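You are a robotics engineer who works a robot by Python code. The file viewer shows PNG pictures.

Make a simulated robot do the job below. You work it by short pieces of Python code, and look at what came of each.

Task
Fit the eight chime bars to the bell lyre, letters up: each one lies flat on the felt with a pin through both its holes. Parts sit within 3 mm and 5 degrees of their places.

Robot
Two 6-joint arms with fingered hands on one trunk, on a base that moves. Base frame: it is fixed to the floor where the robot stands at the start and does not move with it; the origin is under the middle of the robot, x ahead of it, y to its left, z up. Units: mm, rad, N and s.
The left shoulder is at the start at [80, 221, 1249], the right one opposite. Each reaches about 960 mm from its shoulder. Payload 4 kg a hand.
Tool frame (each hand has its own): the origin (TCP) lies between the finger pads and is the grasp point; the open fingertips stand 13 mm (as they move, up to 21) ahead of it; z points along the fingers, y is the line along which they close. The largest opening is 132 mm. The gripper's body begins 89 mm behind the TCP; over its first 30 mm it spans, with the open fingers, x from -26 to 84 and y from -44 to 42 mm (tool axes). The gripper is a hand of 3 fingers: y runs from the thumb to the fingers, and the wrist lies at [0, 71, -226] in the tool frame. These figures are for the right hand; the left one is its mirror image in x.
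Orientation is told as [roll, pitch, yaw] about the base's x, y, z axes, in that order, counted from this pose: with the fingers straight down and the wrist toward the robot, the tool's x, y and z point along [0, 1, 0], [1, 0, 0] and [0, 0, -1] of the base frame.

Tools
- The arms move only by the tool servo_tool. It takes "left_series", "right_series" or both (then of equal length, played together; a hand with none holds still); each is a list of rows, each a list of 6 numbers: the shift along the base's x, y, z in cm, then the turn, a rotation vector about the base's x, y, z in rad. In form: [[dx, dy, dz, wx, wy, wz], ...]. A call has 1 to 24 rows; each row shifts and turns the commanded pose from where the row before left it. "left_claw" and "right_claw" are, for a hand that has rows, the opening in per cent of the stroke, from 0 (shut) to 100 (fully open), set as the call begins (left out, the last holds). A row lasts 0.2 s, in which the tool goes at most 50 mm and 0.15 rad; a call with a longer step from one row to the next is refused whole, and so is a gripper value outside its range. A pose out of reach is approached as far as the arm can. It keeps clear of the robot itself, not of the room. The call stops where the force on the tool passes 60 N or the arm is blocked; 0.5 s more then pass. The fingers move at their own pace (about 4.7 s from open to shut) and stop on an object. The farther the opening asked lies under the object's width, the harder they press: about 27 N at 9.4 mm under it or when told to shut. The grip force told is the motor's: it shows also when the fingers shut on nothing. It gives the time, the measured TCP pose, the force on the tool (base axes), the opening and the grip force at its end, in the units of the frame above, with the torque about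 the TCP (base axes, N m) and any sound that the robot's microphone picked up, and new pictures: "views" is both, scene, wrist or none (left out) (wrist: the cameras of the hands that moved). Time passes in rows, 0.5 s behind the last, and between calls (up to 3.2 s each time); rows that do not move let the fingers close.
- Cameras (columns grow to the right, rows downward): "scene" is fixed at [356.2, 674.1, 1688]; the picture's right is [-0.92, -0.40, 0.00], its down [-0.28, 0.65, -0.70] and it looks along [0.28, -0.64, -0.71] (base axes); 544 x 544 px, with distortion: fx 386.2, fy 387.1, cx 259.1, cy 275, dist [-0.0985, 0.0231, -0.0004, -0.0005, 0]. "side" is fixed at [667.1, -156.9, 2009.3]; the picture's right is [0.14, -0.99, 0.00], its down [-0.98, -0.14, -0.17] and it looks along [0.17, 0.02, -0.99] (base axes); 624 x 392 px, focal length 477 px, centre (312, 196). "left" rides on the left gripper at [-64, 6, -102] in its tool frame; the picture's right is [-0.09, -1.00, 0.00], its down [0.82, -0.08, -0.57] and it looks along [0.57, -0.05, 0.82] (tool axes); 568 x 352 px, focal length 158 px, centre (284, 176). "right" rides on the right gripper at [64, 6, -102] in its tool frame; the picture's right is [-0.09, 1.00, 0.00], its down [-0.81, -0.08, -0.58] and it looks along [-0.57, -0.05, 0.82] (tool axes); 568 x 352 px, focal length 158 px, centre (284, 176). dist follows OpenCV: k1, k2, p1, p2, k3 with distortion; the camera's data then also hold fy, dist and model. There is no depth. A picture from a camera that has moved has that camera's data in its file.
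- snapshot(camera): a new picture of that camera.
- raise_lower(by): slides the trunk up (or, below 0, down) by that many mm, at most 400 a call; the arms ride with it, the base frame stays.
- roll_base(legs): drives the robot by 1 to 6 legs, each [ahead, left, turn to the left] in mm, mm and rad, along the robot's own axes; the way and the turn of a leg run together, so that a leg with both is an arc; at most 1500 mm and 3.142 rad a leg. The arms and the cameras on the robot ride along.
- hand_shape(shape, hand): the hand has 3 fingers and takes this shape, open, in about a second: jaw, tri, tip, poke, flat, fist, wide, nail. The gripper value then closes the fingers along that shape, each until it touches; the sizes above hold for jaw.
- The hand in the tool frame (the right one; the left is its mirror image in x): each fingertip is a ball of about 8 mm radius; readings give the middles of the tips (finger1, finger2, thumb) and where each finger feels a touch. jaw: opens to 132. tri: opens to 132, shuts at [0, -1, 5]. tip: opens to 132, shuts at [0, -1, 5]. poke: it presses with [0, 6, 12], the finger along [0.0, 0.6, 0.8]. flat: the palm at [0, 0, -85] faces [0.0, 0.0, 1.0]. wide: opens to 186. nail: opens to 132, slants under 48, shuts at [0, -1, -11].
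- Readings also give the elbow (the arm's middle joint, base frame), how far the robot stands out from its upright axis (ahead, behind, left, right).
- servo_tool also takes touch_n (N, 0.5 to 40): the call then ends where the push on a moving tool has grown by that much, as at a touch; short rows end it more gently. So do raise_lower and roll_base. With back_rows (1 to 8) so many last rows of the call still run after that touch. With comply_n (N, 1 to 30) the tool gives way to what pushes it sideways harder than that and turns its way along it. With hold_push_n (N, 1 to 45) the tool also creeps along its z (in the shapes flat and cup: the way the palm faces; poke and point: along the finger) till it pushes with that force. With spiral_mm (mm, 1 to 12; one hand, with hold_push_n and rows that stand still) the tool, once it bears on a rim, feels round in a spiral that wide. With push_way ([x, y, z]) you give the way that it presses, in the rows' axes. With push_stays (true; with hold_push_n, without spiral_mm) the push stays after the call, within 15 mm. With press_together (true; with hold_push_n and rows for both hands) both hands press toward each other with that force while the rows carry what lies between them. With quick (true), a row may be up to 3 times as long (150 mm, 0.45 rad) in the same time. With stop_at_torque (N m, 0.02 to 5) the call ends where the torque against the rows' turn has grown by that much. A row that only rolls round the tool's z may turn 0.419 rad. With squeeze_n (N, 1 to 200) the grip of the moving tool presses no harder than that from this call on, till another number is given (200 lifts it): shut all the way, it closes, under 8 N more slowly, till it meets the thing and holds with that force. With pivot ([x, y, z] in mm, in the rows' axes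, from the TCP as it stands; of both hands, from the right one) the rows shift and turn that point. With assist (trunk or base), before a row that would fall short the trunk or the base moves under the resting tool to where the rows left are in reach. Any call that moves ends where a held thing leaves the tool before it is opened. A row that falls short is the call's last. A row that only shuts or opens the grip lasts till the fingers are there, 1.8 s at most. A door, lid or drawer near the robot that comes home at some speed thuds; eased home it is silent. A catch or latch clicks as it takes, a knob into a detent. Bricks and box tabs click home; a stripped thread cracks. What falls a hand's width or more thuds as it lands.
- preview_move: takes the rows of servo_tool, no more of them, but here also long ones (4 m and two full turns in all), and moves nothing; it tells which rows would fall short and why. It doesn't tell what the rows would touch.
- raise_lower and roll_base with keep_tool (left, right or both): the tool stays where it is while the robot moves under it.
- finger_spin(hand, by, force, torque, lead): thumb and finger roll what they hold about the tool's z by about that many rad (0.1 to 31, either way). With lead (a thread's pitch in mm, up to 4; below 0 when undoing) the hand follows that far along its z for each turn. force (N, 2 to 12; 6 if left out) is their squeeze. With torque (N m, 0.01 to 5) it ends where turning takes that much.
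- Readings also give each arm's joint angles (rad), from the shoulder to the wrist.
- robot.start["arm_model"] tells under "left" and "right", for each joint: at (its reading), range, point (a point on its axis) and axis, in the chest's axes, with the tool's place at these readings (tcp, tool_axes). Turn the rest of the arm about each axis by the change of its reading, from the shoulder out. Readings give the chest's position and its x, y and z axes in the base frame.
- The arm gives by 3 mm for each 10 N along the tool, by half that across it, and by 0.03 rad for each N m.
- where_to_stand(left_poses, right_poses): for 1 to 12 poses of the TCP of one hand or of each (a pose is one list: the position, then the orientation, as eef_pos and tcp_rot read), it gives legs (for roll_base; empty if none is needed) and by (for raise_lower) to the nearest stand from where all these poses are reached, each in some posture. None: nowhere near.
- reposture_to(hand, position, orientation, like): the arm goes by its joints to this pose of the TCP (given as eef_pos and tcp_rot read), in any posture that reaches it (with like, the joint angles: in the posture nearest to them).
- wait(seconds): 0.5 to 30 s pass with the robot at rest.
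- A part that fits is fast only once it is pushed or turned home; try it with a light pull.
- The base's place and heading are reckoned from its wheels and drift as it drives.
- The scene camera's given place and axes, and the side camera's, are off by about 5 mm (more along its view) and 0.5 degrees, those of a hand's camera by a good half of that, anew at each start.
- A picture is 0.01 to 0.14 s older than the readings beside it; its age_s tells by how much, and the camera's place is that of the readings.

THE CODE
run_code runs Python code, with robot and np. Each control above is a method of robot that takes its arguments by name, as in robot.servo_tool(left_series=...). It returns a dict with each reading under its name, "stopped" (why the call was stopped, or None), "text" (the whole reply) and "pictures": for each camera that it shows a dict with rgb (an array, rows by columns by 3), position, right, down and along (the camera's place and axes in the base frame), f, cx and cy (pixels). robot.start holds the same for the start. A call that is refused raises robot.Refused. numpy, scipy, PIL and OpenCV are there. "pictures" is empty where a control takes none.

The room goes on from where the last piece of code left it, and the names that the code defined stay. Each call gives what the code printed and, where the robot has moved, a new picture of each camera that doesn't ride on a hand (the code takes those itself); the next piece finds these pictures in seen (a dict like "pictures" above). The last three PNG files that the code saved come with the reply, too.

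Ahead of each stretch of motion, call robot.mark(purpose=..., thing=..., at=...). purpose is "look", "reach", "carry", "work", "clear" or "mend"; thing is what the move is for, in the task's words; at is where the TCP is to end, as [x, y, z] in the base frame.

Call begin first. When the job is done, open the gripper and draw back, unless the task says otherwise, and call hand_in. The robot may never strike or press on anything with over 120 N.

Request:
begin()

```text
The code runs in /workdir/runs/start0.
t: 0.0
left_eef_pos: [689.7, 442.8, 644.1]
left_tcp_rot: [0.184, -0.467, -0.043]
left_force: [1.9, 0.4, 0.1]
left_moment: [-0.01, -0.01, 0.0]
left_opening: 131.8
left_gripper_force: 0.1
left_shape: jaw
left_fingertips: [[-11.5, 73.1, 5.1], [12.3, 74.0, 5.8], [-0.4, -75.0, 3.5]]
left_joint angles: [0.311, 0.696, 0.0, 0.665, -0.215, -1.536, -0.225]
left_elbow: [338.2, 301.3, 984.3]
right_eef_pos: [267.7, -209.5, 1300.3]
right_tcp_rot: [-0.001, 0.002, 0.0]
right_force: [0.1, 0.6, -0.2]
right_moment: [-0.02, -0.01, -0.02]
right_opening: 131.7
right_gripper_force: 0.1
right_shape: jaw
right_fingertips: [[11.8, 74.0, 5.6], [-11.6, 74.4, 4.4], [-0.1, -75.2, 4.1]]
right_joint angles: [-0.04, 1.353, 0.0, 2.258, -0.028, 1.976, 0.019]
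right_elbow: [453.1, -207.1, 1206.4]
trunk travel left (down, up): [-501.0, 339.0]
robot x, y, heading: [5.6, 1.7, 0.003]
stands out: [769.0, 290.0, 464.0, 295.0]
chest position: [3.0, 0.2, 1248.7]
chest axes: [[1.0, 0.0, -0.0033], [0.0, 1.0, -0.0006], [0.0033, 0.0006, 1.0]]
at 0 s; pictures: scene, side
```

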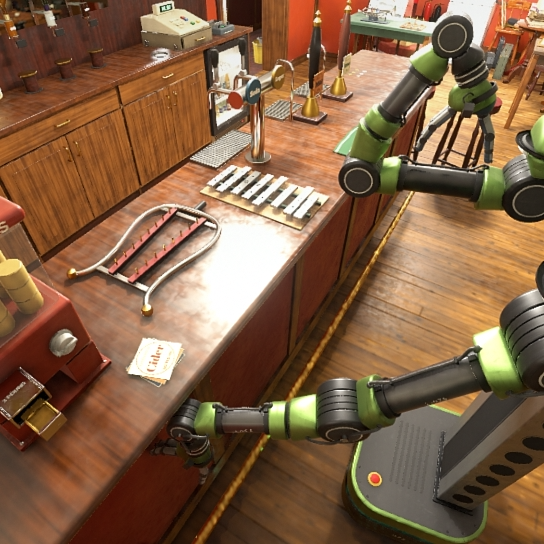

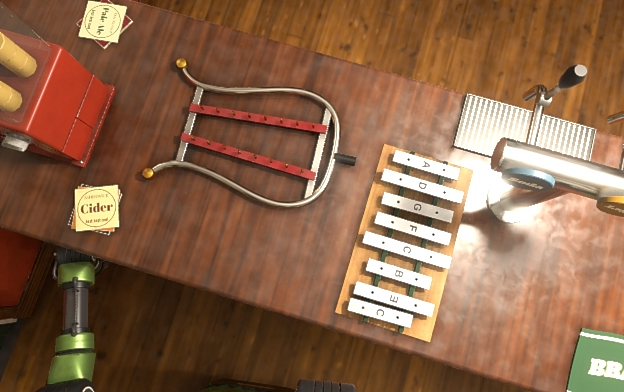

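```python
from PIL import Image
import cv2, json
print(robot.start.keys())
print(robot.start['arm_model'])
for k,v in robot.start['pictures'].items():
    print(k,{a:b for a,b in v.items() if a!='rgb'})
def crop(rgb,box,s,name):
    im=Image.fromarray(rgb).crop(box)
    im=im.resize((im.width*s,im.height*s),Image.BICUBIC); im.save(name)
P=robot.start['pictures']
crop(P['side']['rgb'],(320,130,490,350),6,'a.png')
crop(P['side']['rgb'],(130,50,370,220),6,'b.png')
crop(P['scene']['rgb'],(50,140,350,330),5,'c.png')
```

```text
dict_keys(['stopped', 'text', 't', 'left_eef_pos', 'left_tcp_rot', 'left_force', 'left_moment', 'left_opening', 'left_gripper_force', 'left_shape', 'left_fingertips', 'left_joint angles', 'left_elbow', 'right_eef_pos', 'right_tcp_rot', 'right_force', 'right_moment', 'right_opening', 'right_gripper_force', 'right_shape', 'right_fingertips', 'right_joint angles', 'right_elbow', 'trunk travel left (down, up)', 'robot x, y, heading', 'stands out', 'chest position', 'chest axes', 'pictures', 'arm_model'])
{'left': {'at': [0.31049, 0.69639, 0.0, 0.66497, -0.21468, -1.53641, -0.22585], 'range': [[-1.8675, 1.8675], [-1.15192, 2.16421], [0.0, 0.0], [0.03491, 2.56563], [-2.86234, 2.86234], [-2.00713, 2.00713], [-3.00197, 3.00197]], 'point': [[75.5, 220.1, 104.1], [75.9, 220.1, 0.5], [144.9, 242.2, -85.5], [333.5, 302.7, -261.9], [428.1, 333.0, -321.5], [644.9, 402.5, -369.0], [629.3, 413.1, -436.4]], 'axis': [[-0.0033, -0.0006, 1.0], [0.3055, -0.9522, 0.0005], [0.0, 0.0, 0.0], [0.3055, -0.9522, 0.0005], [-0.9321, -0.299, 0.2046], [0.257, -0.9437, -0.2081], [0.2231, -0.1516, 0.9629]], 'slides': [False, False, False, False, False, False, False], 'tcp': [684.7, 442.5, -598.6], 'tool_axes': [[-0.04, 0.9856, 0.1645], [0.8895, -0.0399, 0.4552], [0.4552, 0.1645, -0.8751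]]}, 'right': {'at': [-0.03962, 1.35315, 0.0, 2.25828, -0.02758, 1.97624, 0.01937], 'range': [[-1.8675, 1.8675], [-1.15192, 2.16421], [0.0, 0.0], [0.03491, 2.56563], [-2.86234, 2.86234], [-2.00713, 2.00713], [-3.00197, 3.00197]], 'point': [[75.5, -221.6, 103.9], [75.9, -221.5, 0.3], [185.7, -217.2, -23.7], [450.1, -206.7, -42.4], [434.0, -207.4, 72.3], [328.1, -211.7, 279.3], [283.4, -211.6, 225.4]], 'axis': [[0.0033, 0.0006, -1.0], [0.0396, -0.9992, -0.0004], [0.0, 0.0, 0.0], [0.0396, -0.9992, -0.0004], [-0.4553, -0.0184, 0.8902], [0.015, -0.9998, -0.013], [-0.6385, 0.0005, -0.7696]], 'slides': [False, False, False, False, False, False, False], 'tcp': [258.7, -211.5, 53.3], 'tool_axes': [[0.0, 1.0, 0.0006], [1.0, 0.0, 0.0055], [0.0055, 0.0006, -1.0]]}}
scene {'position': array([ 356.2,  674.1, 1688. ]), 'right': array([-0.9175, -0.3978,  0.    ]), 'down': array([-0.283 ,  0.6529, -0.7026]), 'along': array([ 0.2795, -0.6446, -0.7116]), 'f': 386.2, 'cx': 259.1, 'cy': 275.0, 'fy': 387.1, 'dist': array([-0.0985,  0.0231, -0.0004, -0.0005,  0.    ]), 'model': 'radial', 'age_s': 0.046}
right {'position': array([ 273.7, -146. , 1402.5]), 'right': array([ 9.957e-01, -9.220e-02, -3.000e-04]), 'down': array([-0.0752, -0.8142,  0.5757]), 'along': array([-0.0534, -0.5733, -0.8176]), 'f': 158.3, 'cx': 284.0, 'cy': 176.0, 'age_s': 0.019}
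left {'position': array([650.6, 364.2, 725.6]), 'right': array([-0.8852, -0.0511, -0.4624]), 'down': array([-0.3568,  0.7124,  0.6043]), 'along': array([ 0.2986,  0.6999, -0.6488]), 'f': 158.3, 'cx': 284.0, 'cy': 176.0, 'age_s': 0.04}
side {'position': array([ 667.1, -156.9, 2009.3]), 'right': array([ 0.1401, -0.9901,  0.    ]), 'down': array([-0.9761, -0.1382, -0.1677]), 'along': array([ 0.166 ,  0.0235, -0.9858]), 'f': 476.7, 'cx': 312.0, 'cy': 196.0, 'age_s': 0.039}
at 0 s; pictures: a.png, b.png, c.png
```

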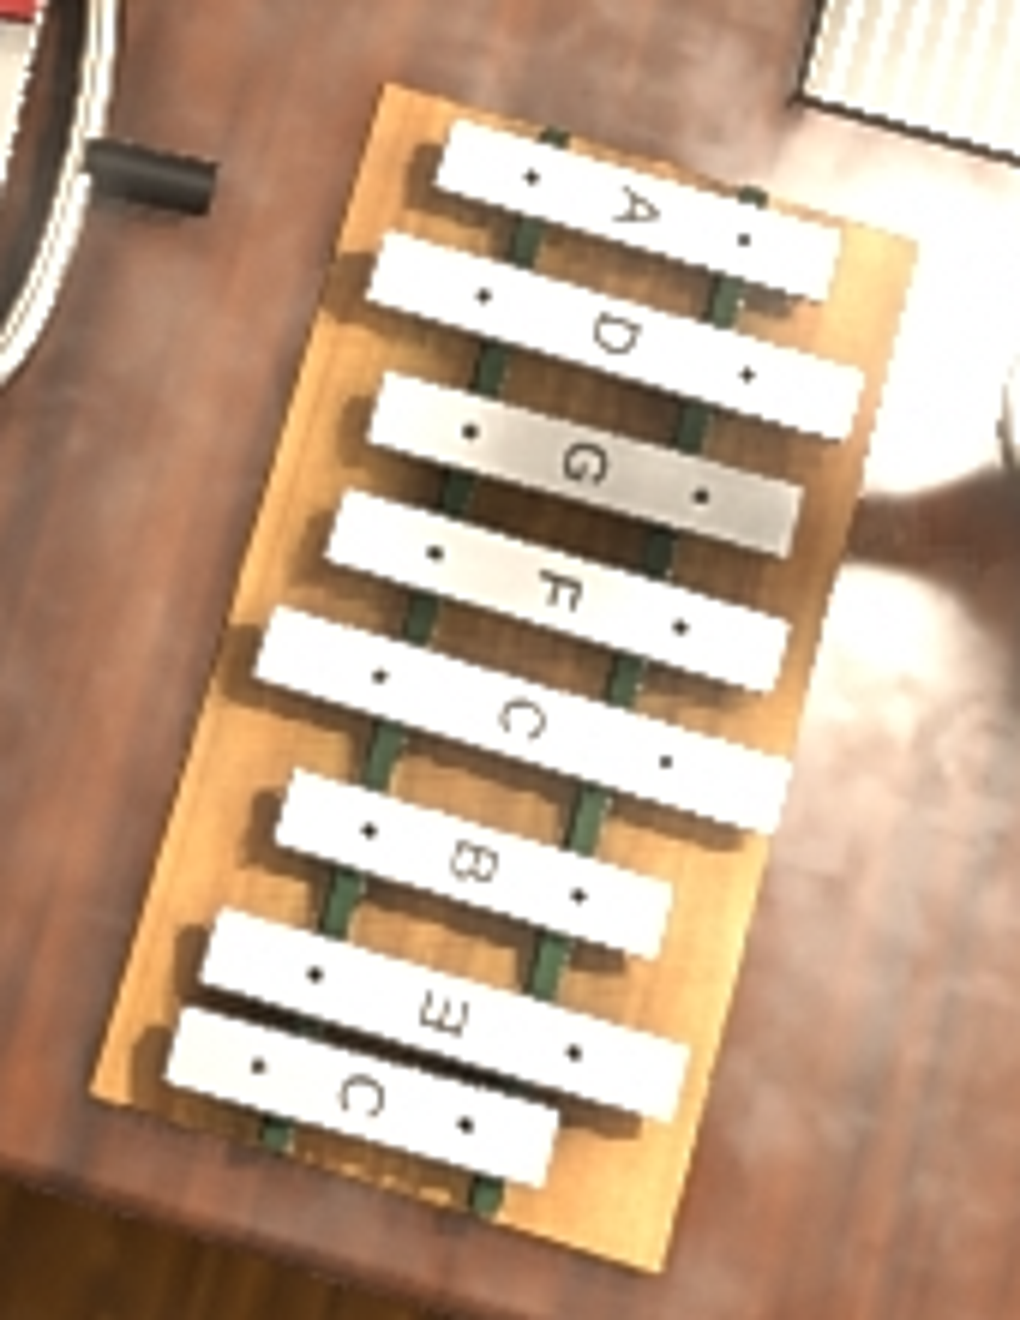

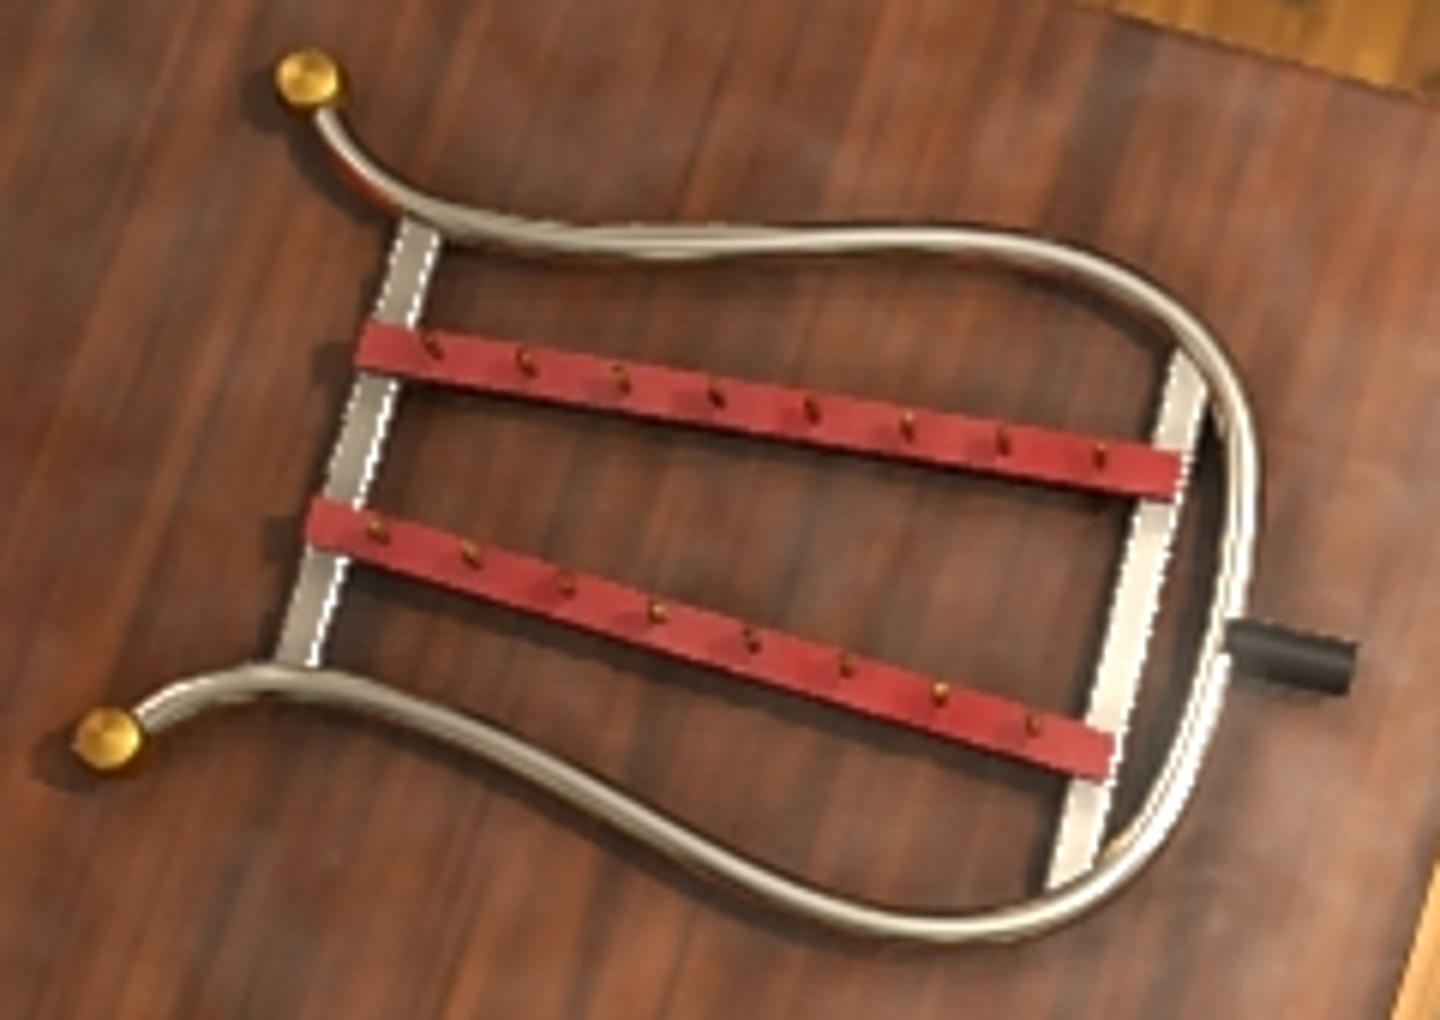

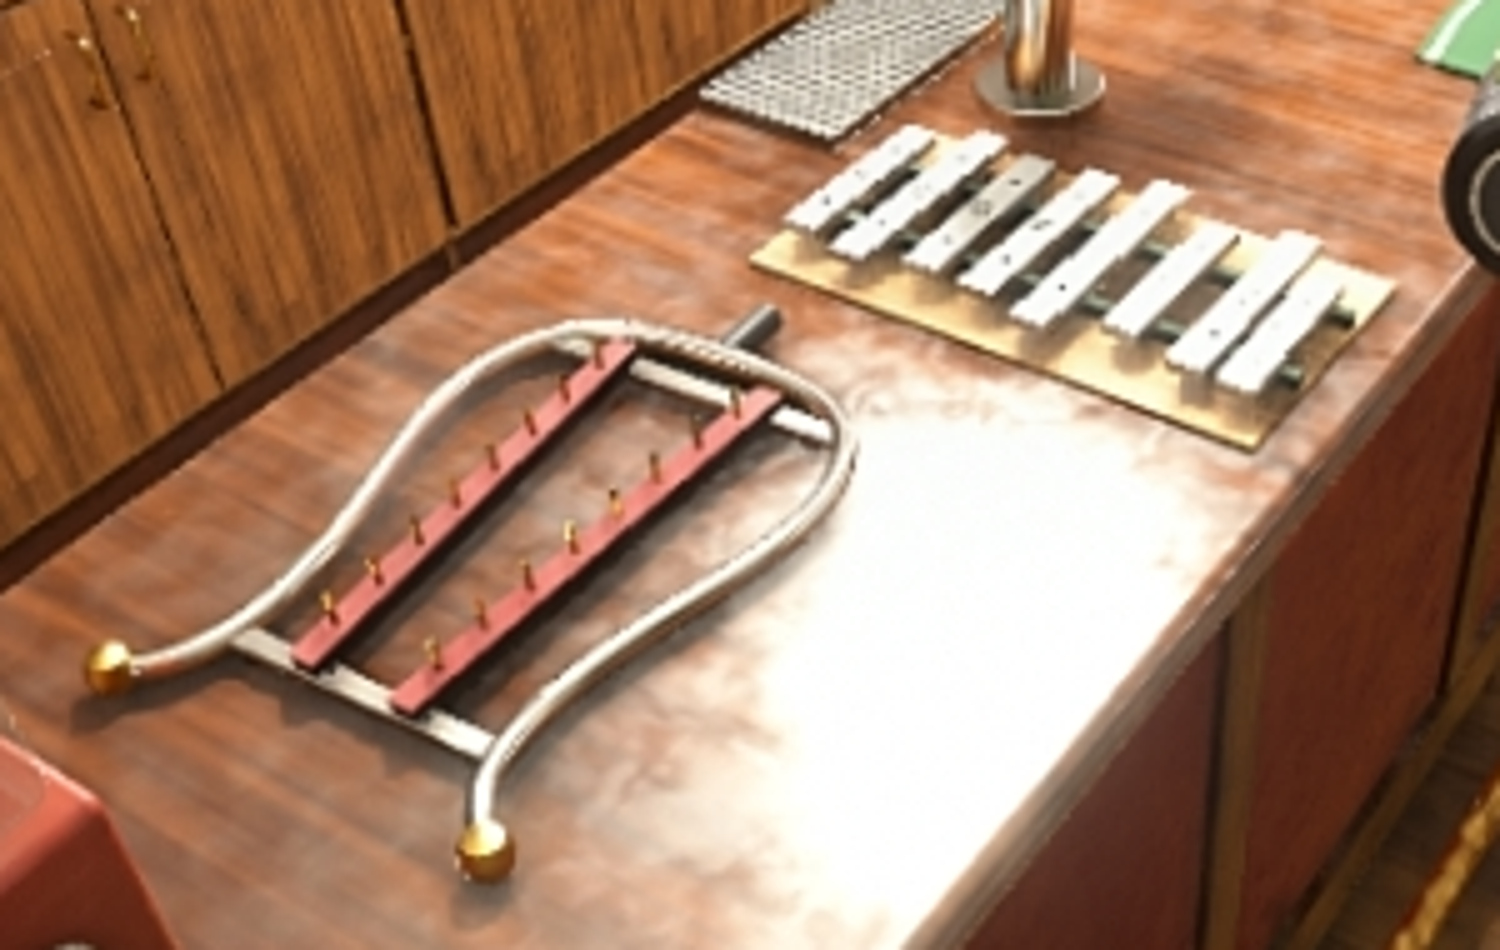

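```python
import time
def ray(cam,uv):
    u,v=uv
    if 'dist' in cam and cam['dist'] is not None:
        K=np.array([[cam['f'],0,cam['cx']],[0,cam.get('fy',cam['f']),cam['cy']],[0,0,1]])
        p=cv2.undistortPoints(np.array([[[u,v]]],float),K,np.array(cam['dist']))[0,0]
    else:
        p=np.array([(u-cam['cx'])/cam['f'],(v-cam['cy'])/cam['f']])
    d=cam['along']+p[0]*cam['right']+p[1]*cam['down']
    return np.array(cam['position'],float),d/np.linalg.norm(d)
def proj(cam,X):
    d=np.array(X,float)-cam['position']
    z=d@cam['along']; x=d@cam['right']/z; y=d@cam['down']/z
    if 'dist' in cam:
        k1,k2,p1,p2,k3=cam['dist']; r2=x*x+y*y
        s=1+k1*r2+k2*r2*r2+k3*r2**3
        x,y=x*s+2*p1*x*y+p2*(r2+2*x*x), y*s+p1*(r2+2*y*y)+2*p2*x*y
    return np.stack([cam['cx']+cam['f']*x,cam['cy']+cam.get('fy',cam['f'])*y],-1)
def tri(rays):
    A=np.zeros((3,3));b=np.zeros(3)
    for o,d in rays:
        M=np.eye(3)-np.outer(d,d);A+=M;b+=M@o
    X=np.linalg.solve(A,b)
    return X,[np.linalg.norm(np.cross(X-o,d)) for o,d in rays]
def onz(cam,uv,z):
    o,d=ray(cam,uv); return o+d*(z-o[2])/d[2]
S=P['side'];C=P['scene']
def sb(x,y): return (130+x/6-0.5,50+y/6-0.5)
def sa(x,y): return (320+x/6-0.5,130+y/6-0.5)
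def sc(x,y): return (50+x/5-0.5,140+y/5-0.5)
for n,a,b in [('ball far',sb(308,78),sc(110,668)),('ball near',sb(108,740),sc(485,852)),
  ('board nl',sa(90,1095),sc(1255,447)),('board fl',sa(385,83),sc(750,262)),('board nr',sa(660,1272),sc(1397,285)),
  ('pin f8 top',sb(428,340),sc(327,597)),('pin n8 top',sb(372,527),sc(432,643)),('pin f1',sb(1100,448),sc(598,345)),('pin n1',sb(1033,718),sc(736,395)),
  ('G hole l',sa(470,431),sc(947,237)),('G hole r',sa(701,496),sc(1015,182)),('C hole',sa(380,676),sc(1061,288)),('E hole',sa(315,973),sc(1214,333)),('A hole',sa(532,177),sc(827,202)),('F',sa(435,552),sc(1006,260))]:
    X,e=tri([ray(S,a),ray(C,b)]); print(n,X.round(1),np.round(e,1))
t=time.time()
r=robot.snapshot(camera='side'); print(time.time()-t, r.keys(), r['text'])
print(np.abs(r['pictures']['side']['rgb'].astype(int)-S['rgb']).mean())
Image.fromarray(P['right']['rgb']).resize((1136,704)).save('a.png')
Image.fromarray(P['left']['rgb']).resize((1136,704)).save('b.png')
Image.fromarray(P['scene']['rgb']).resize((1088,1088),Image.BICUBIC).save('c.png')
```

```text
ball far [1111.4  214.3  964.4] [1.9 1.9]
ball near [842.8 239.2 967.6] [0.2 0.2]
board nl [ 603.  -214.2  960.2] [2.3 2.3]
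board fl [ 990.  -276.8  952.7] [0.8 0.8]
board nr [ 571.9 -422.2  957. ] [3.8 3.8]
pin f8 top [1005.9  142.4  992.9] [0.9 0.9]
pin n8 top [931.5 149.4 993.8] [0.7 0.7]
pin f1 [ 999.6 -111.7  990.1] [0.1 0.1]
pin n1 [ 895.1 -101.6  989.4] [0.4 0.4]
G hole l [ 857.3 -318.7  981. ] [2.6 2.6]
G hole r [ 846.  -404.9  978.1] [2.8 2.8]
C hole [ 764.7 -296.7  978.9] [2.9 2.9]
E hole [ 656.7 -286.1  981.3] [2.1 2.1]
A hole [ 955.9 -331.7  976.7] [2.3 2.3]
F [ 811.3 -311.5  979.2] [2.2 2.2]
0.4581325054168701 dict_keys(['stopped', 'text', 'taken', 'pictures']) taken
0.8060188819117391
at 0 s; pictures: a.png, b.png, c.png
```

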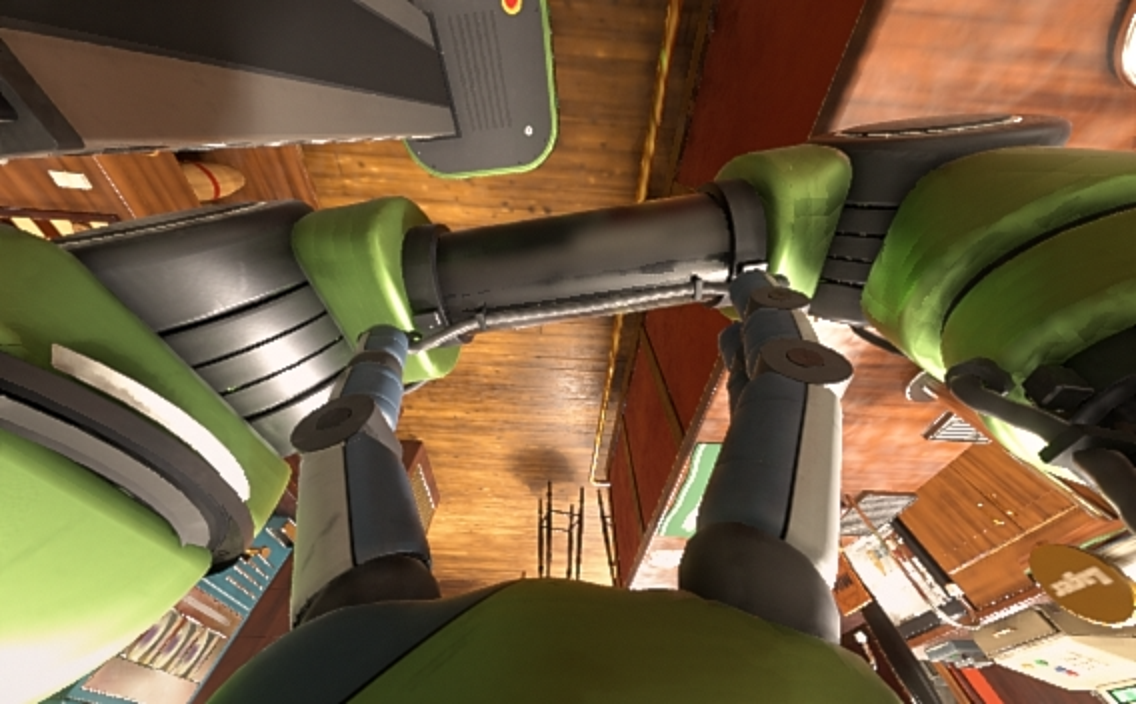

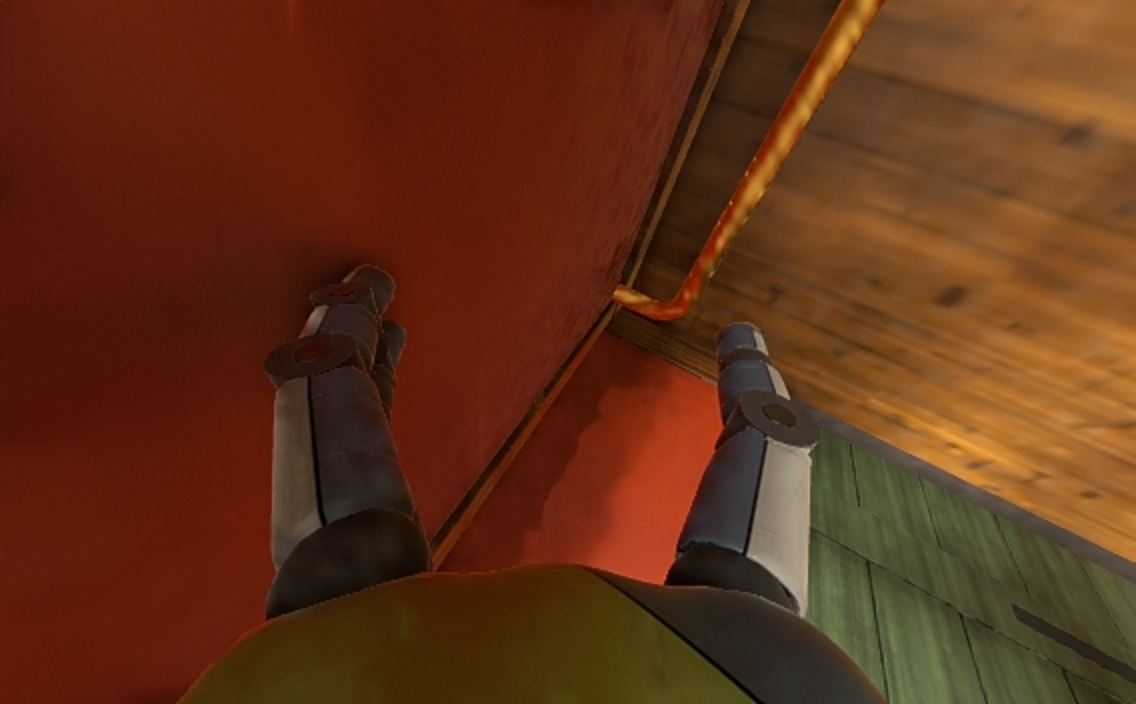

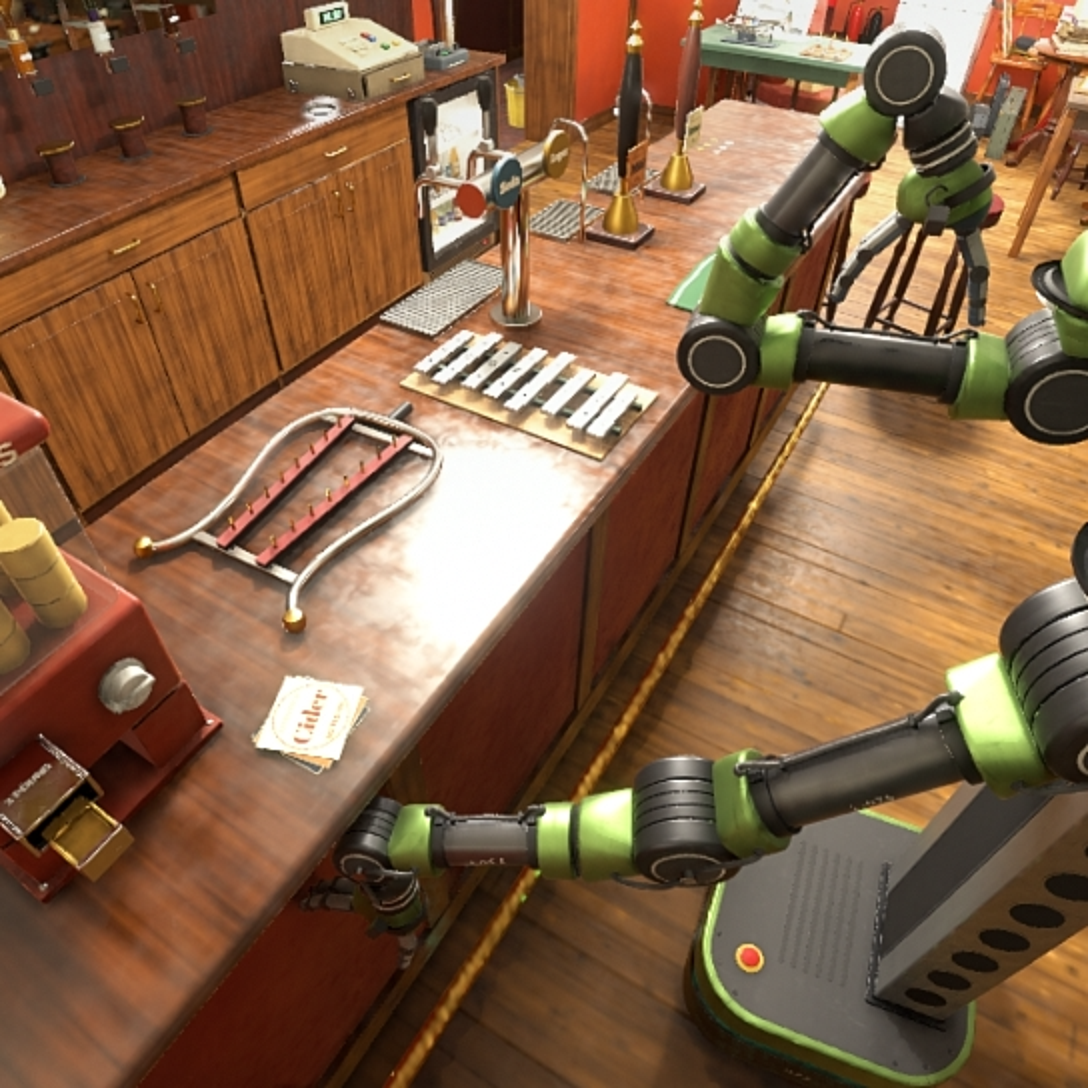

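```python
def avg(cam,n=6):
    rs=[robot.snapshot(camera=cam)['pictures'][cam] for i in range(n)]
    c=dict(rs[-1]); c['img']=np.mean([r['rgb'].astype(np.float32) for r in rs],0); c['rgb']=c['img'].round().astype(np.uint8); return c
S0=avg('side',10); C0=avg('scene',10)
Image.fromarray(S0['rgb']).resize((1872,1176),Image.BICUBIC).save('a.png')
crop(C0['rgb'],(180,40,340,200),6,'b.png')
def s2(x,y): return (x/2-.5,y/2-.5)
print('counter edge',[onz(C0,s2(*p),955).round() for p in [(340,840),(600,500),(690,390),(130,1088)]])
for z in (0,150,200,250,300):
    print(z,'rail',[onz(C0,s2(*p),z).round() for p in [(400,1075),(600,760),(820,400)]])
    print(z,'base',[onz(C0,s2(*p),z).round() for p in [(700,980),(712,890),(740,1025),(940,1078),(972,1030),(890,820)]])
R0=P['right']
print('estop',tri([ray(C0,s2(750,958)),ray(R0,s2(512,2))]))
for z in (0,150,200,250,300):
    print(z,'rail R',[onz(R0,s2(*p),z).round() for p in [(675,0),(645,190),(598,480)]],'base',[onz(R0,s2(*p),z).round() for p in [(548,10),(556,120),(520,170)]], 'foot',[onz(R0,s2(*p),z).round() for p in [(685,10),(610,480)]])
```

```text
counter edge [array([647., 448., 955.]), array([ 579., -130.,  955.]), array([ 530., -457.,  955.]), array([691., 707., 955.])]
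0 rail [array([673., 511.,   0.]), array([ 554., -277.,    0.]), array([  272., -2077.,     0.])]
0 base [array([196., 120.,   0.]), array([220., -70.,   0.]), array([100., 172.,   0.]), array([-285.,  124.,    0.]), array([-339.,   13.,    0.]), array([-132., -389.,    0.])]
150 rail [array([644., 525., 150.]), array([ 536., -193.,  150.]), array([  280., -1833.,   150.])]
150 base [array([210., 169., 150.]), array([232.,  -4., 150.]), array([123., 217., 150.]), array([-228.,  173.,  150.]), array([-278.,   72.,  150.]), array([ -88., -294.,  150.])]
200 rail [array([635., 530., 200.]), array([ 530., -164.,  200.]), array([  282., -1751.,   200.])]
200 base [array([215., 186., 200.]), array([236.,  18., 200.]), array([130., 232., 200.]), array([-209.,  189.,  200.]), array([-257.,   91.,  200.]), array([ -74., -263.,  200.])]
250 rail [array([626., 535., 250.]), array([ 524., -136.,  250.]), array([  285., -1670.,   250.])]
250 base [array([220., 202., 250.]), array([240.,  40., 250.]), array([138., 247., 250.]), array([-190.,  205.,  250.]), array([-236.,  111.,  250.]), array([ -60., -231.,  250.])]
300 rail [array([616., 540., 300.]), array([ 519., -108.,  300.]), array([  287., -1588.,   300.])]
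300 base [array([224., 219., 300.]), array([244.,  62., 300.]), array([145., 262., 300.]), array([-171.,  222.,  300.]), array([-216.,  130.,  300.]), array([ -45., -200.,  300.])]
estop (array([150.20601879, 130.16076724, 242.28472948]), [np.float64(4.501215332666995), np.float64(4.50121533266705)])
0 rail R [array([623., 146.,   0.]), array([ 556., -368.,    0.]), array([  292., -2317.,     0.])] base [array([237., 160.,   0.]), array([ 230., -112.,    0.]), array([  74., -254.,    0.])] foot [array([656., 122.,   0.]), array([  382., -2326.,     0.])]
150 rail R [array([586., 115., 150.]), array([ 526., -344.,  150.]), array([  290., -2085.,   150.])] base [array([241., 128., 150.]), array([ 234., -116.,  150.]), array([  95., -242.,  150.])] foot [array([615.,  93., 150.]), array([  371., -2093.,   150.])]
200 rail R [array([573., 104., 200.]), array([ 516., -336.,  200.]), array([  289., -2008.,   200.])] base [array([242., 117., 200.]), array([ 236., -117.,  200.]), array([ 102., -238.,  200.])] foot [array([601.,  83., 200.]), array([  367., -2015.,   200.])]
250 rail R [array([561.,  94., 250.]), array([ 506., -328.,  250.]), array([  289., -1930.,   250.])] base [array([243., 106., 250.]), array([ 238., -118.,  250.]), array([ 109., -235.,  250.])] foot [array([588.,  74., 250.]), array([  363., -1937.,   250.])]
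300 rail R [array([549.,  83., 300.]), array([ 496., -320.,  300.]), array([  288., -1853.,   300.])] base [array([245.,  95., 300.]), array([ 239., -120.,  300.]), array([ 116., -231.,  300.])] foot [array([574.,  64., 300.]), array([  359., -1859.,   300.])]
at 0 s; pictures: a.png, b.png
```

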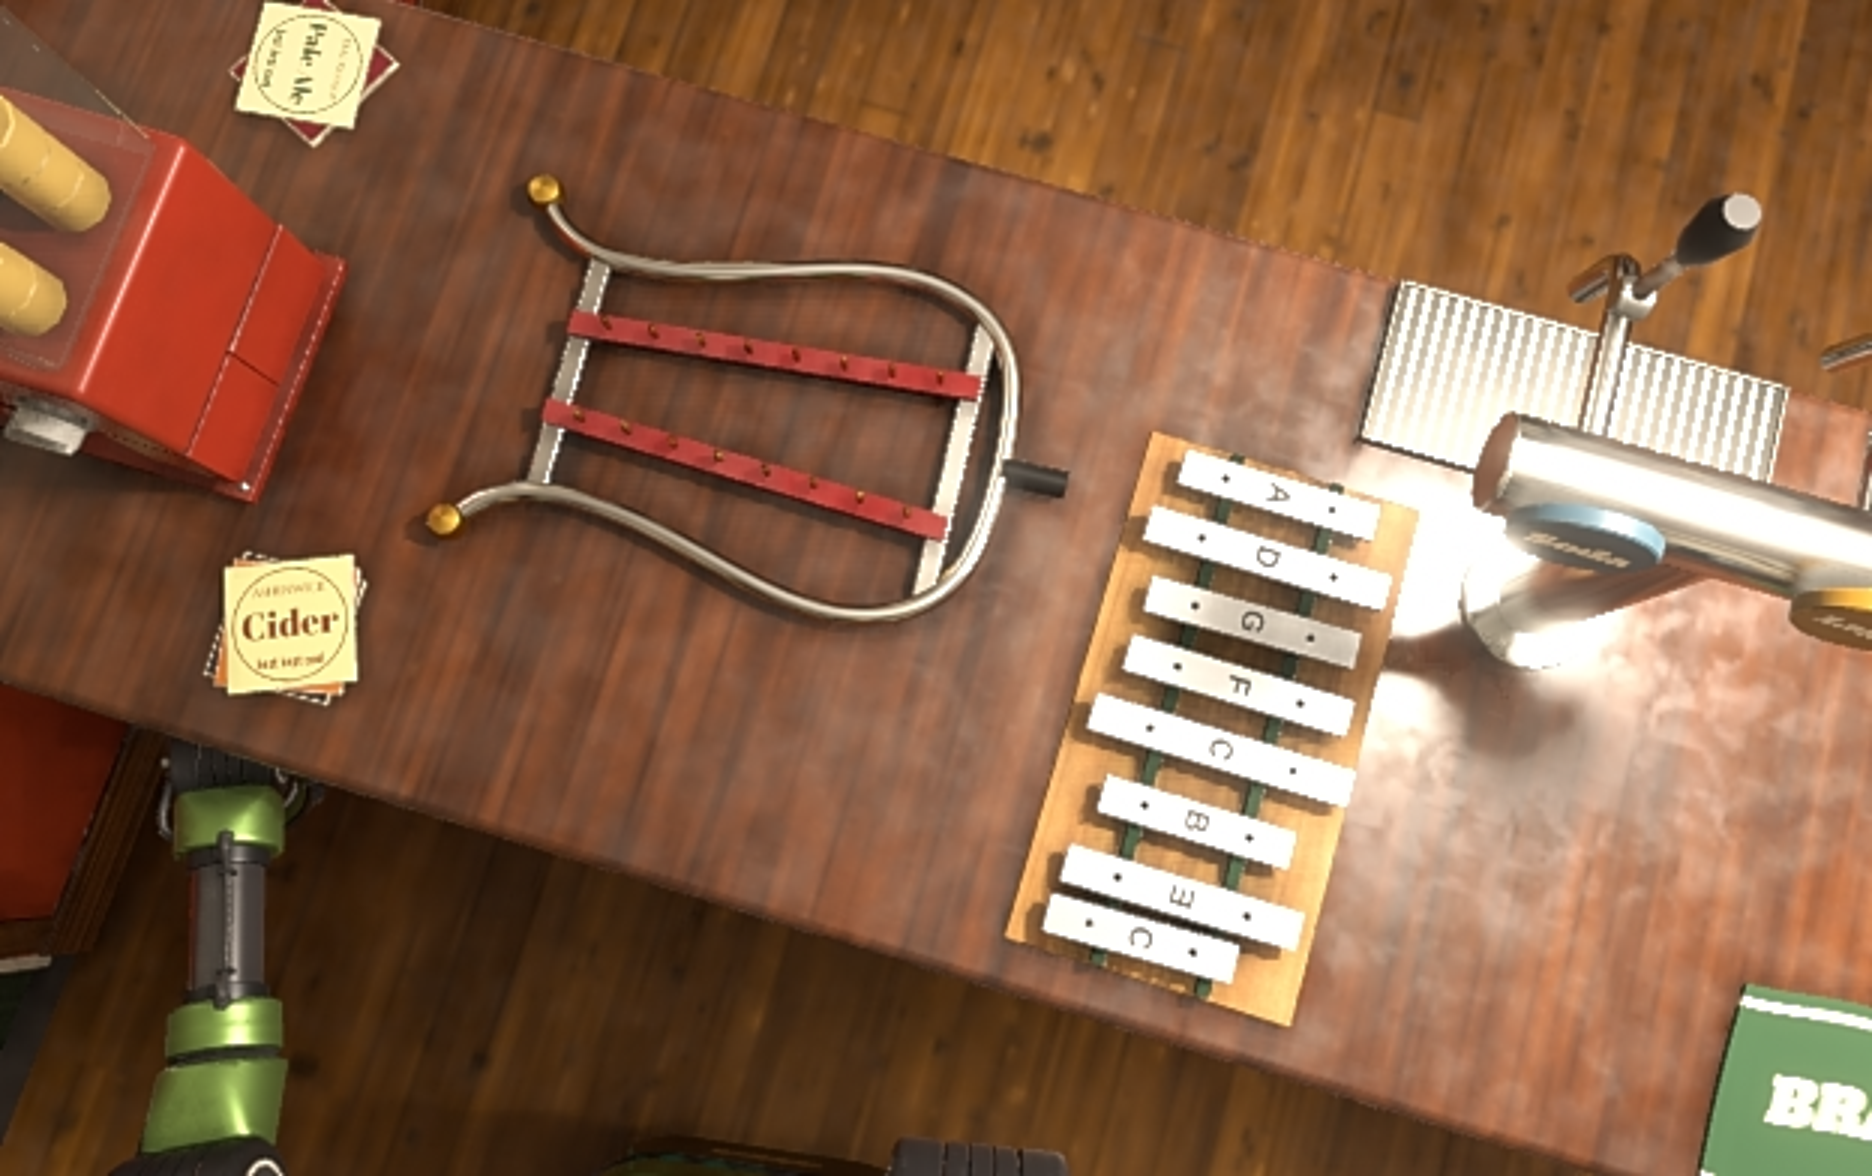

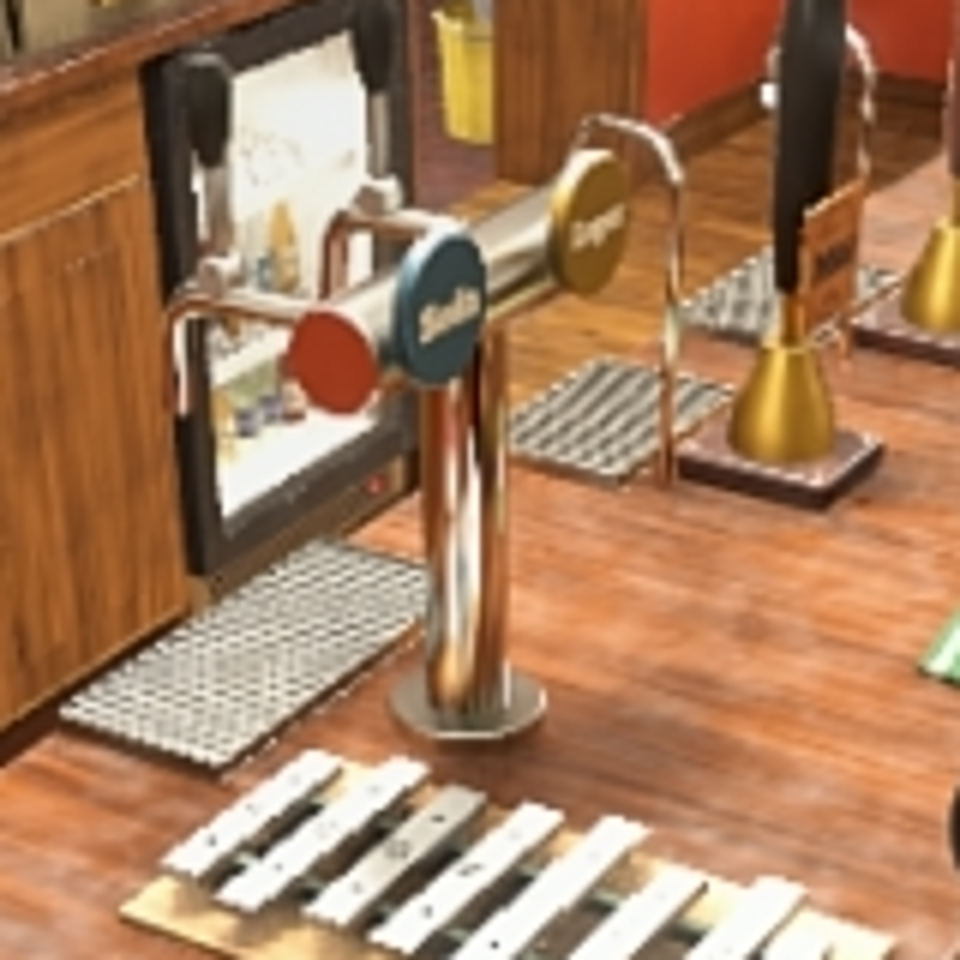

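```python
from scipy.spatial.transform import Rotation as Rot
from scipy.optimize import least_squares
from scipy import ndimage as ndi
def s3(x,y): return (x/3-.5,y/3-.5)
def sd(x,y): return (180+x/6-.5,40+y/6-.5)
print('T end',tri([ray(S0,s3(1495,462)),ray(C0,sd(333,362))]))
print('badge',tri([ray(S0,s3(1583,545)),ray(C0,sd(450,310))]))
print('handle',tri([ray(S0,s3(1740,212)),ray(C0,sd(205,62))]))
print('foot',onz(C0,sd(468,700),958))
H={'A':[(532,177),(744,239)],'D':[(484,295),(747,374)],'G':[(470,431),(701,496)],'F':[(435,552),(680,627)],'C':[(380,676),(666,762)],'B':[(369,830),(579,895)],'E':[(315,973),(574,1052)],'c':[(258,1066),(465,1125)]}
g=S0['img'].mean(2)
def cent(g,uv,r=2):
    u,v=int(round(uv[0])),int(round(uv[1]))
    w=g[v-r:v+r+1,u-r:u+r+1]; w=np.clip(np.median(w)-w,0,None); w[w<w.max()*.1]=0
    yy,xx=np.mgrid[v-r:v+r+1,u-r:u+r+1]
    return np.array([(w*xx).sum(),(w*yy).sum()])/w.sum()
def samp(cam,X,img=None):
    uv=proj(cam,X); img=cam['img'] if img is None else img
    if img.ndim==2: return ndi.map_coordinates(img,[uv[...,1],uv[...,0]],order=1)
    return np.stack([ndi.map_coordinates(img[...,k],[uv[...,1],uv[...,0]],order=1) for k in range(3)],-1)
bars={}
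for k,(a,b) in H.items():
    ua,ub=cent(g,sa(*a)),cent(g,sa(*b))
    A,B=onz(S0,ua,979),onz(S0,ub,979)
    c=(A+B)/2;d=A-B;L=np.linalg.norm(d);d/=L;n=np.array([d[1],-d[0],0])
    t=np.arange(-20,20,.1); pr=np.mean([samp(S0,c+d*s+t[:,None]*n)[:,2] for s in list(range(15,32))+list(range(-32,-15))],0)
    th=(pr[150:250].mean()+pr.min())/2; i=200
    lo=200
    while pr[lo]>th: lo-=1
    hi=200
    while pr[hi]>th: hi+=1
    t2=np.arange(-110,110,.1); p2=np.mean([samp(S0,c+n*s+t2[:,None]*d)[:,2] for s in (-7,-5,5,7)],0); ii=np.where(p2>175)[0]
    bars[k]=dict(c=c,d=d,L=L,yaw=np.arctan2(n[1],n[0]),uv=(ua,ub))
    print(k,c.round(1),round(L,1),round(bars[k]['yaw'],3),'edges',t[lo].round(1),t[hi].round(1),'ends',t2[ii[0]].round(),t2[ii[-1]].round())
far=[(1100,456),(1003,440),(907,427),(810,410),(716,394),(621,380),(526,362),(433,347)]
near=[(1033,724),(940,694),(846,666),(751,640),(656,611),(564,584),(471,555),(377,530)]
for a,b in zip(far,near):
    A,B=onz(S0,sb(*a),984),onz(S0,sb(*b),984); print(((A+B)/2).round(1),np.linalg.norm(A-B).round(1),np.arctan2(*(A-B)[1::-1]).round(3))
print(robot.start['text'])
```

```text
T end (array([ 920.27680659, -440.89679821, 1219.05666935]), [np.float64(2.912088149821654), np.float64(2.912088149821573)])
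badge (array([ 872.85849452, -485.56767354, 1238.78744175]), [np.float64(1.8721756123495843), np.float64(1.8721756123495878)])
handle (array([1024.5785093 , -507.32288198, 1342.57539636]), [np.float64(1.800498535893962), np.float64(1.8004985358938992)])
foot [ 904.37357168 -574.88581072  958.        ]
A [ 946.5 -372.2  979. ] 81.1 -0.156 edges -14.1 14.3 ends -110.0 74.0
D [ 898.  -368.8  979. ] 100.0 -0.16 edges -13.9 14.3 ends -110.0 91.0
G [ 848.9 -363.   979. ] 86.4 -0.138 edges -13.7 14.2 ends -77.0 79.0
F [ 801.6 -357.7  979. ] 91.6 -0.157 edges -13.9 13.9 ends -110.0 83.0
C [ 753.8 -350.2  979. ] 106.0 -0.151 edges -14.0 13.9 ends -110.0 96.0
B [ 700.6 -338.5  979. ] 77.2 -0.16 edges -14.0 14.3 ends -71.0 70.0
E [ 647.1 -334.   979. ] 94.4 -0.149 edges -14.0 14.5 ends -87.0 86.0
c [ 615.1 -308.5  979. ] 74.9 -0.131 edges -14.2 13.9 ends -68.0 68.0
[ 946.1 -106.9  984. ] 105.3 -0.095
[949.8 -70.7 984. ] 99.9 -0.088
[952.6 -34.7 984. ] 94.2 -0.089
[955.8   1.9 984. ] 90.8 -0.085
[959.4  38.1 984. ] 86.2 -0.097
[962.3  73.8 984. ] 81.2 -0.094
[966.3 110.1 984. ] 77.0 -0.094
[969.1 146.  984. ] 73.4 -0.107
t: 0.0
left_eef_pos: [689.7, 442.8, 644.1]
left_tcp_rot: [0.184, -0.467, -0.043]
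left_force: [1.9, 0.4, 0.1]
left_moment: [-0.01, -0.01, 0.0]
left_opening: 131.8
left_gripper_force: 0.1
left_shape: jaw
left_fingertips: [[-11.5, 73.1, 5.1], [12.3, 74.0, 5.8], [-0.4, -75.0, 3.5]]
left_joint angles: [0.311, 0.696, 0.0, 0.665, -0.215, -1.536, -0.225]
left_elbow: [338.2, 301.3, 984.3]
right_eef_pos: [267.7, -209.5, 1300.3]
right_tcp_rot: [-0.001, 0.002, 0.0]
right_force: [0.1, 0.6, -0.2]
right_moment: [-0.02, -0.01, -0.02]
right_opening: 131.7
right_gripper_force: 0.1
right_shape: jaw
right_fingertips: [[11.8, 74.0, 5.6], [-11.6, 74.4, 4.4], [-0.1, -75.2, 4.1]]
right_joint angles: [-0.04, 1.353, 0.0, 2.258, -0.028, 1.976, 0.019]
right_elbow: [453.1, -207.1, 1206.4]
trunk travel left (down, up): [-501.0, 339.0]
robot x, y, heading: [5.6, 1.7, 0.003]
stands out: [769.0, 290.0, 464.0, 295.0]
chest position: [3.0, 0.2, 1248.7]
chest axes: [[1.0, 0.0, -0.0033], [0.0, 1.0, -0.0006], [0.0033, 0.0006, 1.0]]
at 0 s; pictures: none, as the robot has not moved
```

```python
AM=robot.start['arm_model']
R00=np.array([[0,1,0],[1,0,0],[0,0,-1]],float).T
def Rt(rpy): return Rot.from_euler('xyz',rpy).as_matrix()@R00
def rpy_of(R): return Rot.from_matrix(R@R00.T).as_euler('xyz')
def rv(v): return Rot.from_rotvec(v).as_matrix()
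def rod(a,t):
    K=np.array([[0,-a[2],a[1]],[a[2],0,-a[0]],[-a[1],a[0],0]]); return np.eye(3)+np.sin(t)*K+(1-np.cos(t))*K@K
def fk(h,q,allp=False):
    m=AM[h];R=np.eye(3);t=np.zeros(3);pts=[]
    for i in range(7):
        p=np.array(m['point'][i]);a=np.array(m['axis'][i])
        pts.append(R@p+t)
        if i==2: continue
        Ri=rod(a/np.linalg.norm(a),q[i]-m['at'][i])
        t=t+R@(p-Ri@p);R=R@Ri
    T=R@np.array(m['tcp'])+t;RR=R@np.array(m['tool_axes']).T
    return (T,RR,pts) if allp else (T,RR)
print(np.array(AM['left']['tool_axes']).T.round(2),Rt(robot.start['left_tcp_rot']).round(2))
IDX=[0,1,3,4,5,6]
def ik(h,p,R,q0,bounds=True):
    rg=np.array(AM[h]['range'])[IDX]
    def f(x):
        q=np.zeros(7);q[IDX]=x;T,RR=fk(h,q)
        return np.r_[T-p,200*Rot.from_matrix(RR@R.T).as_rotvec()]
    x0=np.array(q0)[IDX]
    if bounds: s=least_squares(f,np.clip(x0,rg[:,0]+1e-4,rg[:,1]-1e-4),bounds=(rg[:,0],rg[:,1]),max_nfev=60)
    else: s=least_squares(f,x0,method='lm')
    q=np.zeros(7);q[IDX]=s.x
    return q,np.linalg.norm(s.fun)
def tochest(st,p,R):
    Rb=rod([0,0,1],st[2]); return Rb.T@(np.array(p)-np.array([st[0],st[1],st[3]])),Rb.T@R
def allik(h,st,p,rpy):
    pc,Rc=tochest(st,p,Rt(rpy));out=[]
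    for j5,j6,j7 in [(0,-1.2,0),(0,-1.2,2),(0,-1.2,-2),(2,1.2,0),(-2,1.2,0),(2,1.2,-2),(-2,1.2,2),(2,1.2,2),(-2,1.2,-2),(0,1.9,0)]:
        q,e=ik(h,pc,Rc,[0,.9,0,.8,j5,j6,j7])
        if e<1 and not any(np.abs(q-o).max()<.05 for o in out): out.append(q)
    return out
np.set_printoptions(suppress=True,linewidth=170)
for st in [(240,0,-.15,1250),(240,0,-.15,1400),(240,0,-.15,1550)]:
  print(st)
  for n,p,ys in [('A',[946,-372,980],[-.15,np.pi-.15]),('c',[615,-308,980],[-.15,np.pi-.15]),('p1',[946,-107,980],[np.pi/2-.09,-np.pi/2-.09]),('p8',[969,146,980],[np.pi/2-.09,-np.pi/2-.09])]:
    for y in ys: print('  ',n,round(y,2),[q.round(2) for q in allik('right',st,p,[0,0,y])])
```

```text
[[-0.04  0.89  0.46]
 [ 0.99 -0.04  0.16]
 [ 0.16  0.46 -0.88]] [[-0.04  0.89  0.45]
 [ 0.99 -0.04  0.16]
 [ 0.16  0.45 -0.88]]
(240, 0, -0.15, 1250)
   A -0.15 []
   A 2.99 []
   c -0.15 []
   c 2.99 []
   p1 1.48 []
   p1 -1.66 [array([-0.23,  1.01,  0.  ,  1.03,  0.71, -1.83,  2.01]), array([-0.23,  1.01,  0.  ,  1.03, -2.43,  1.83, -1.14])]
   p8 1.48 []
   p8 -1.66 []
(240, 0, -0.15, 1400)
   A -0.15 []
   A 2.99 []
   c -0.15 []
   c 2.99 []
   p1 1.48 []
   p1 -1.66 [array([-0.23,  0.89,  0.  ,  0.82,  0.69, -1.57,  1.79]), array([-0.23,  0.89,  0.  ,  0.82, -2.46,  1.57, -1.35])]
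   p8 1.48 []
   p8 -1.66 []
(240, 0, -0.15, 1550)
   A -0.15 []
   A 2.99 []
   c -0.15 []
   c 2.99 []
   p1 1.48 []
   p1 -1.66 []
   p8 1.48 []
   p8 -1.66 []
at 0 s; pictures: none, as the robot has not moved
```

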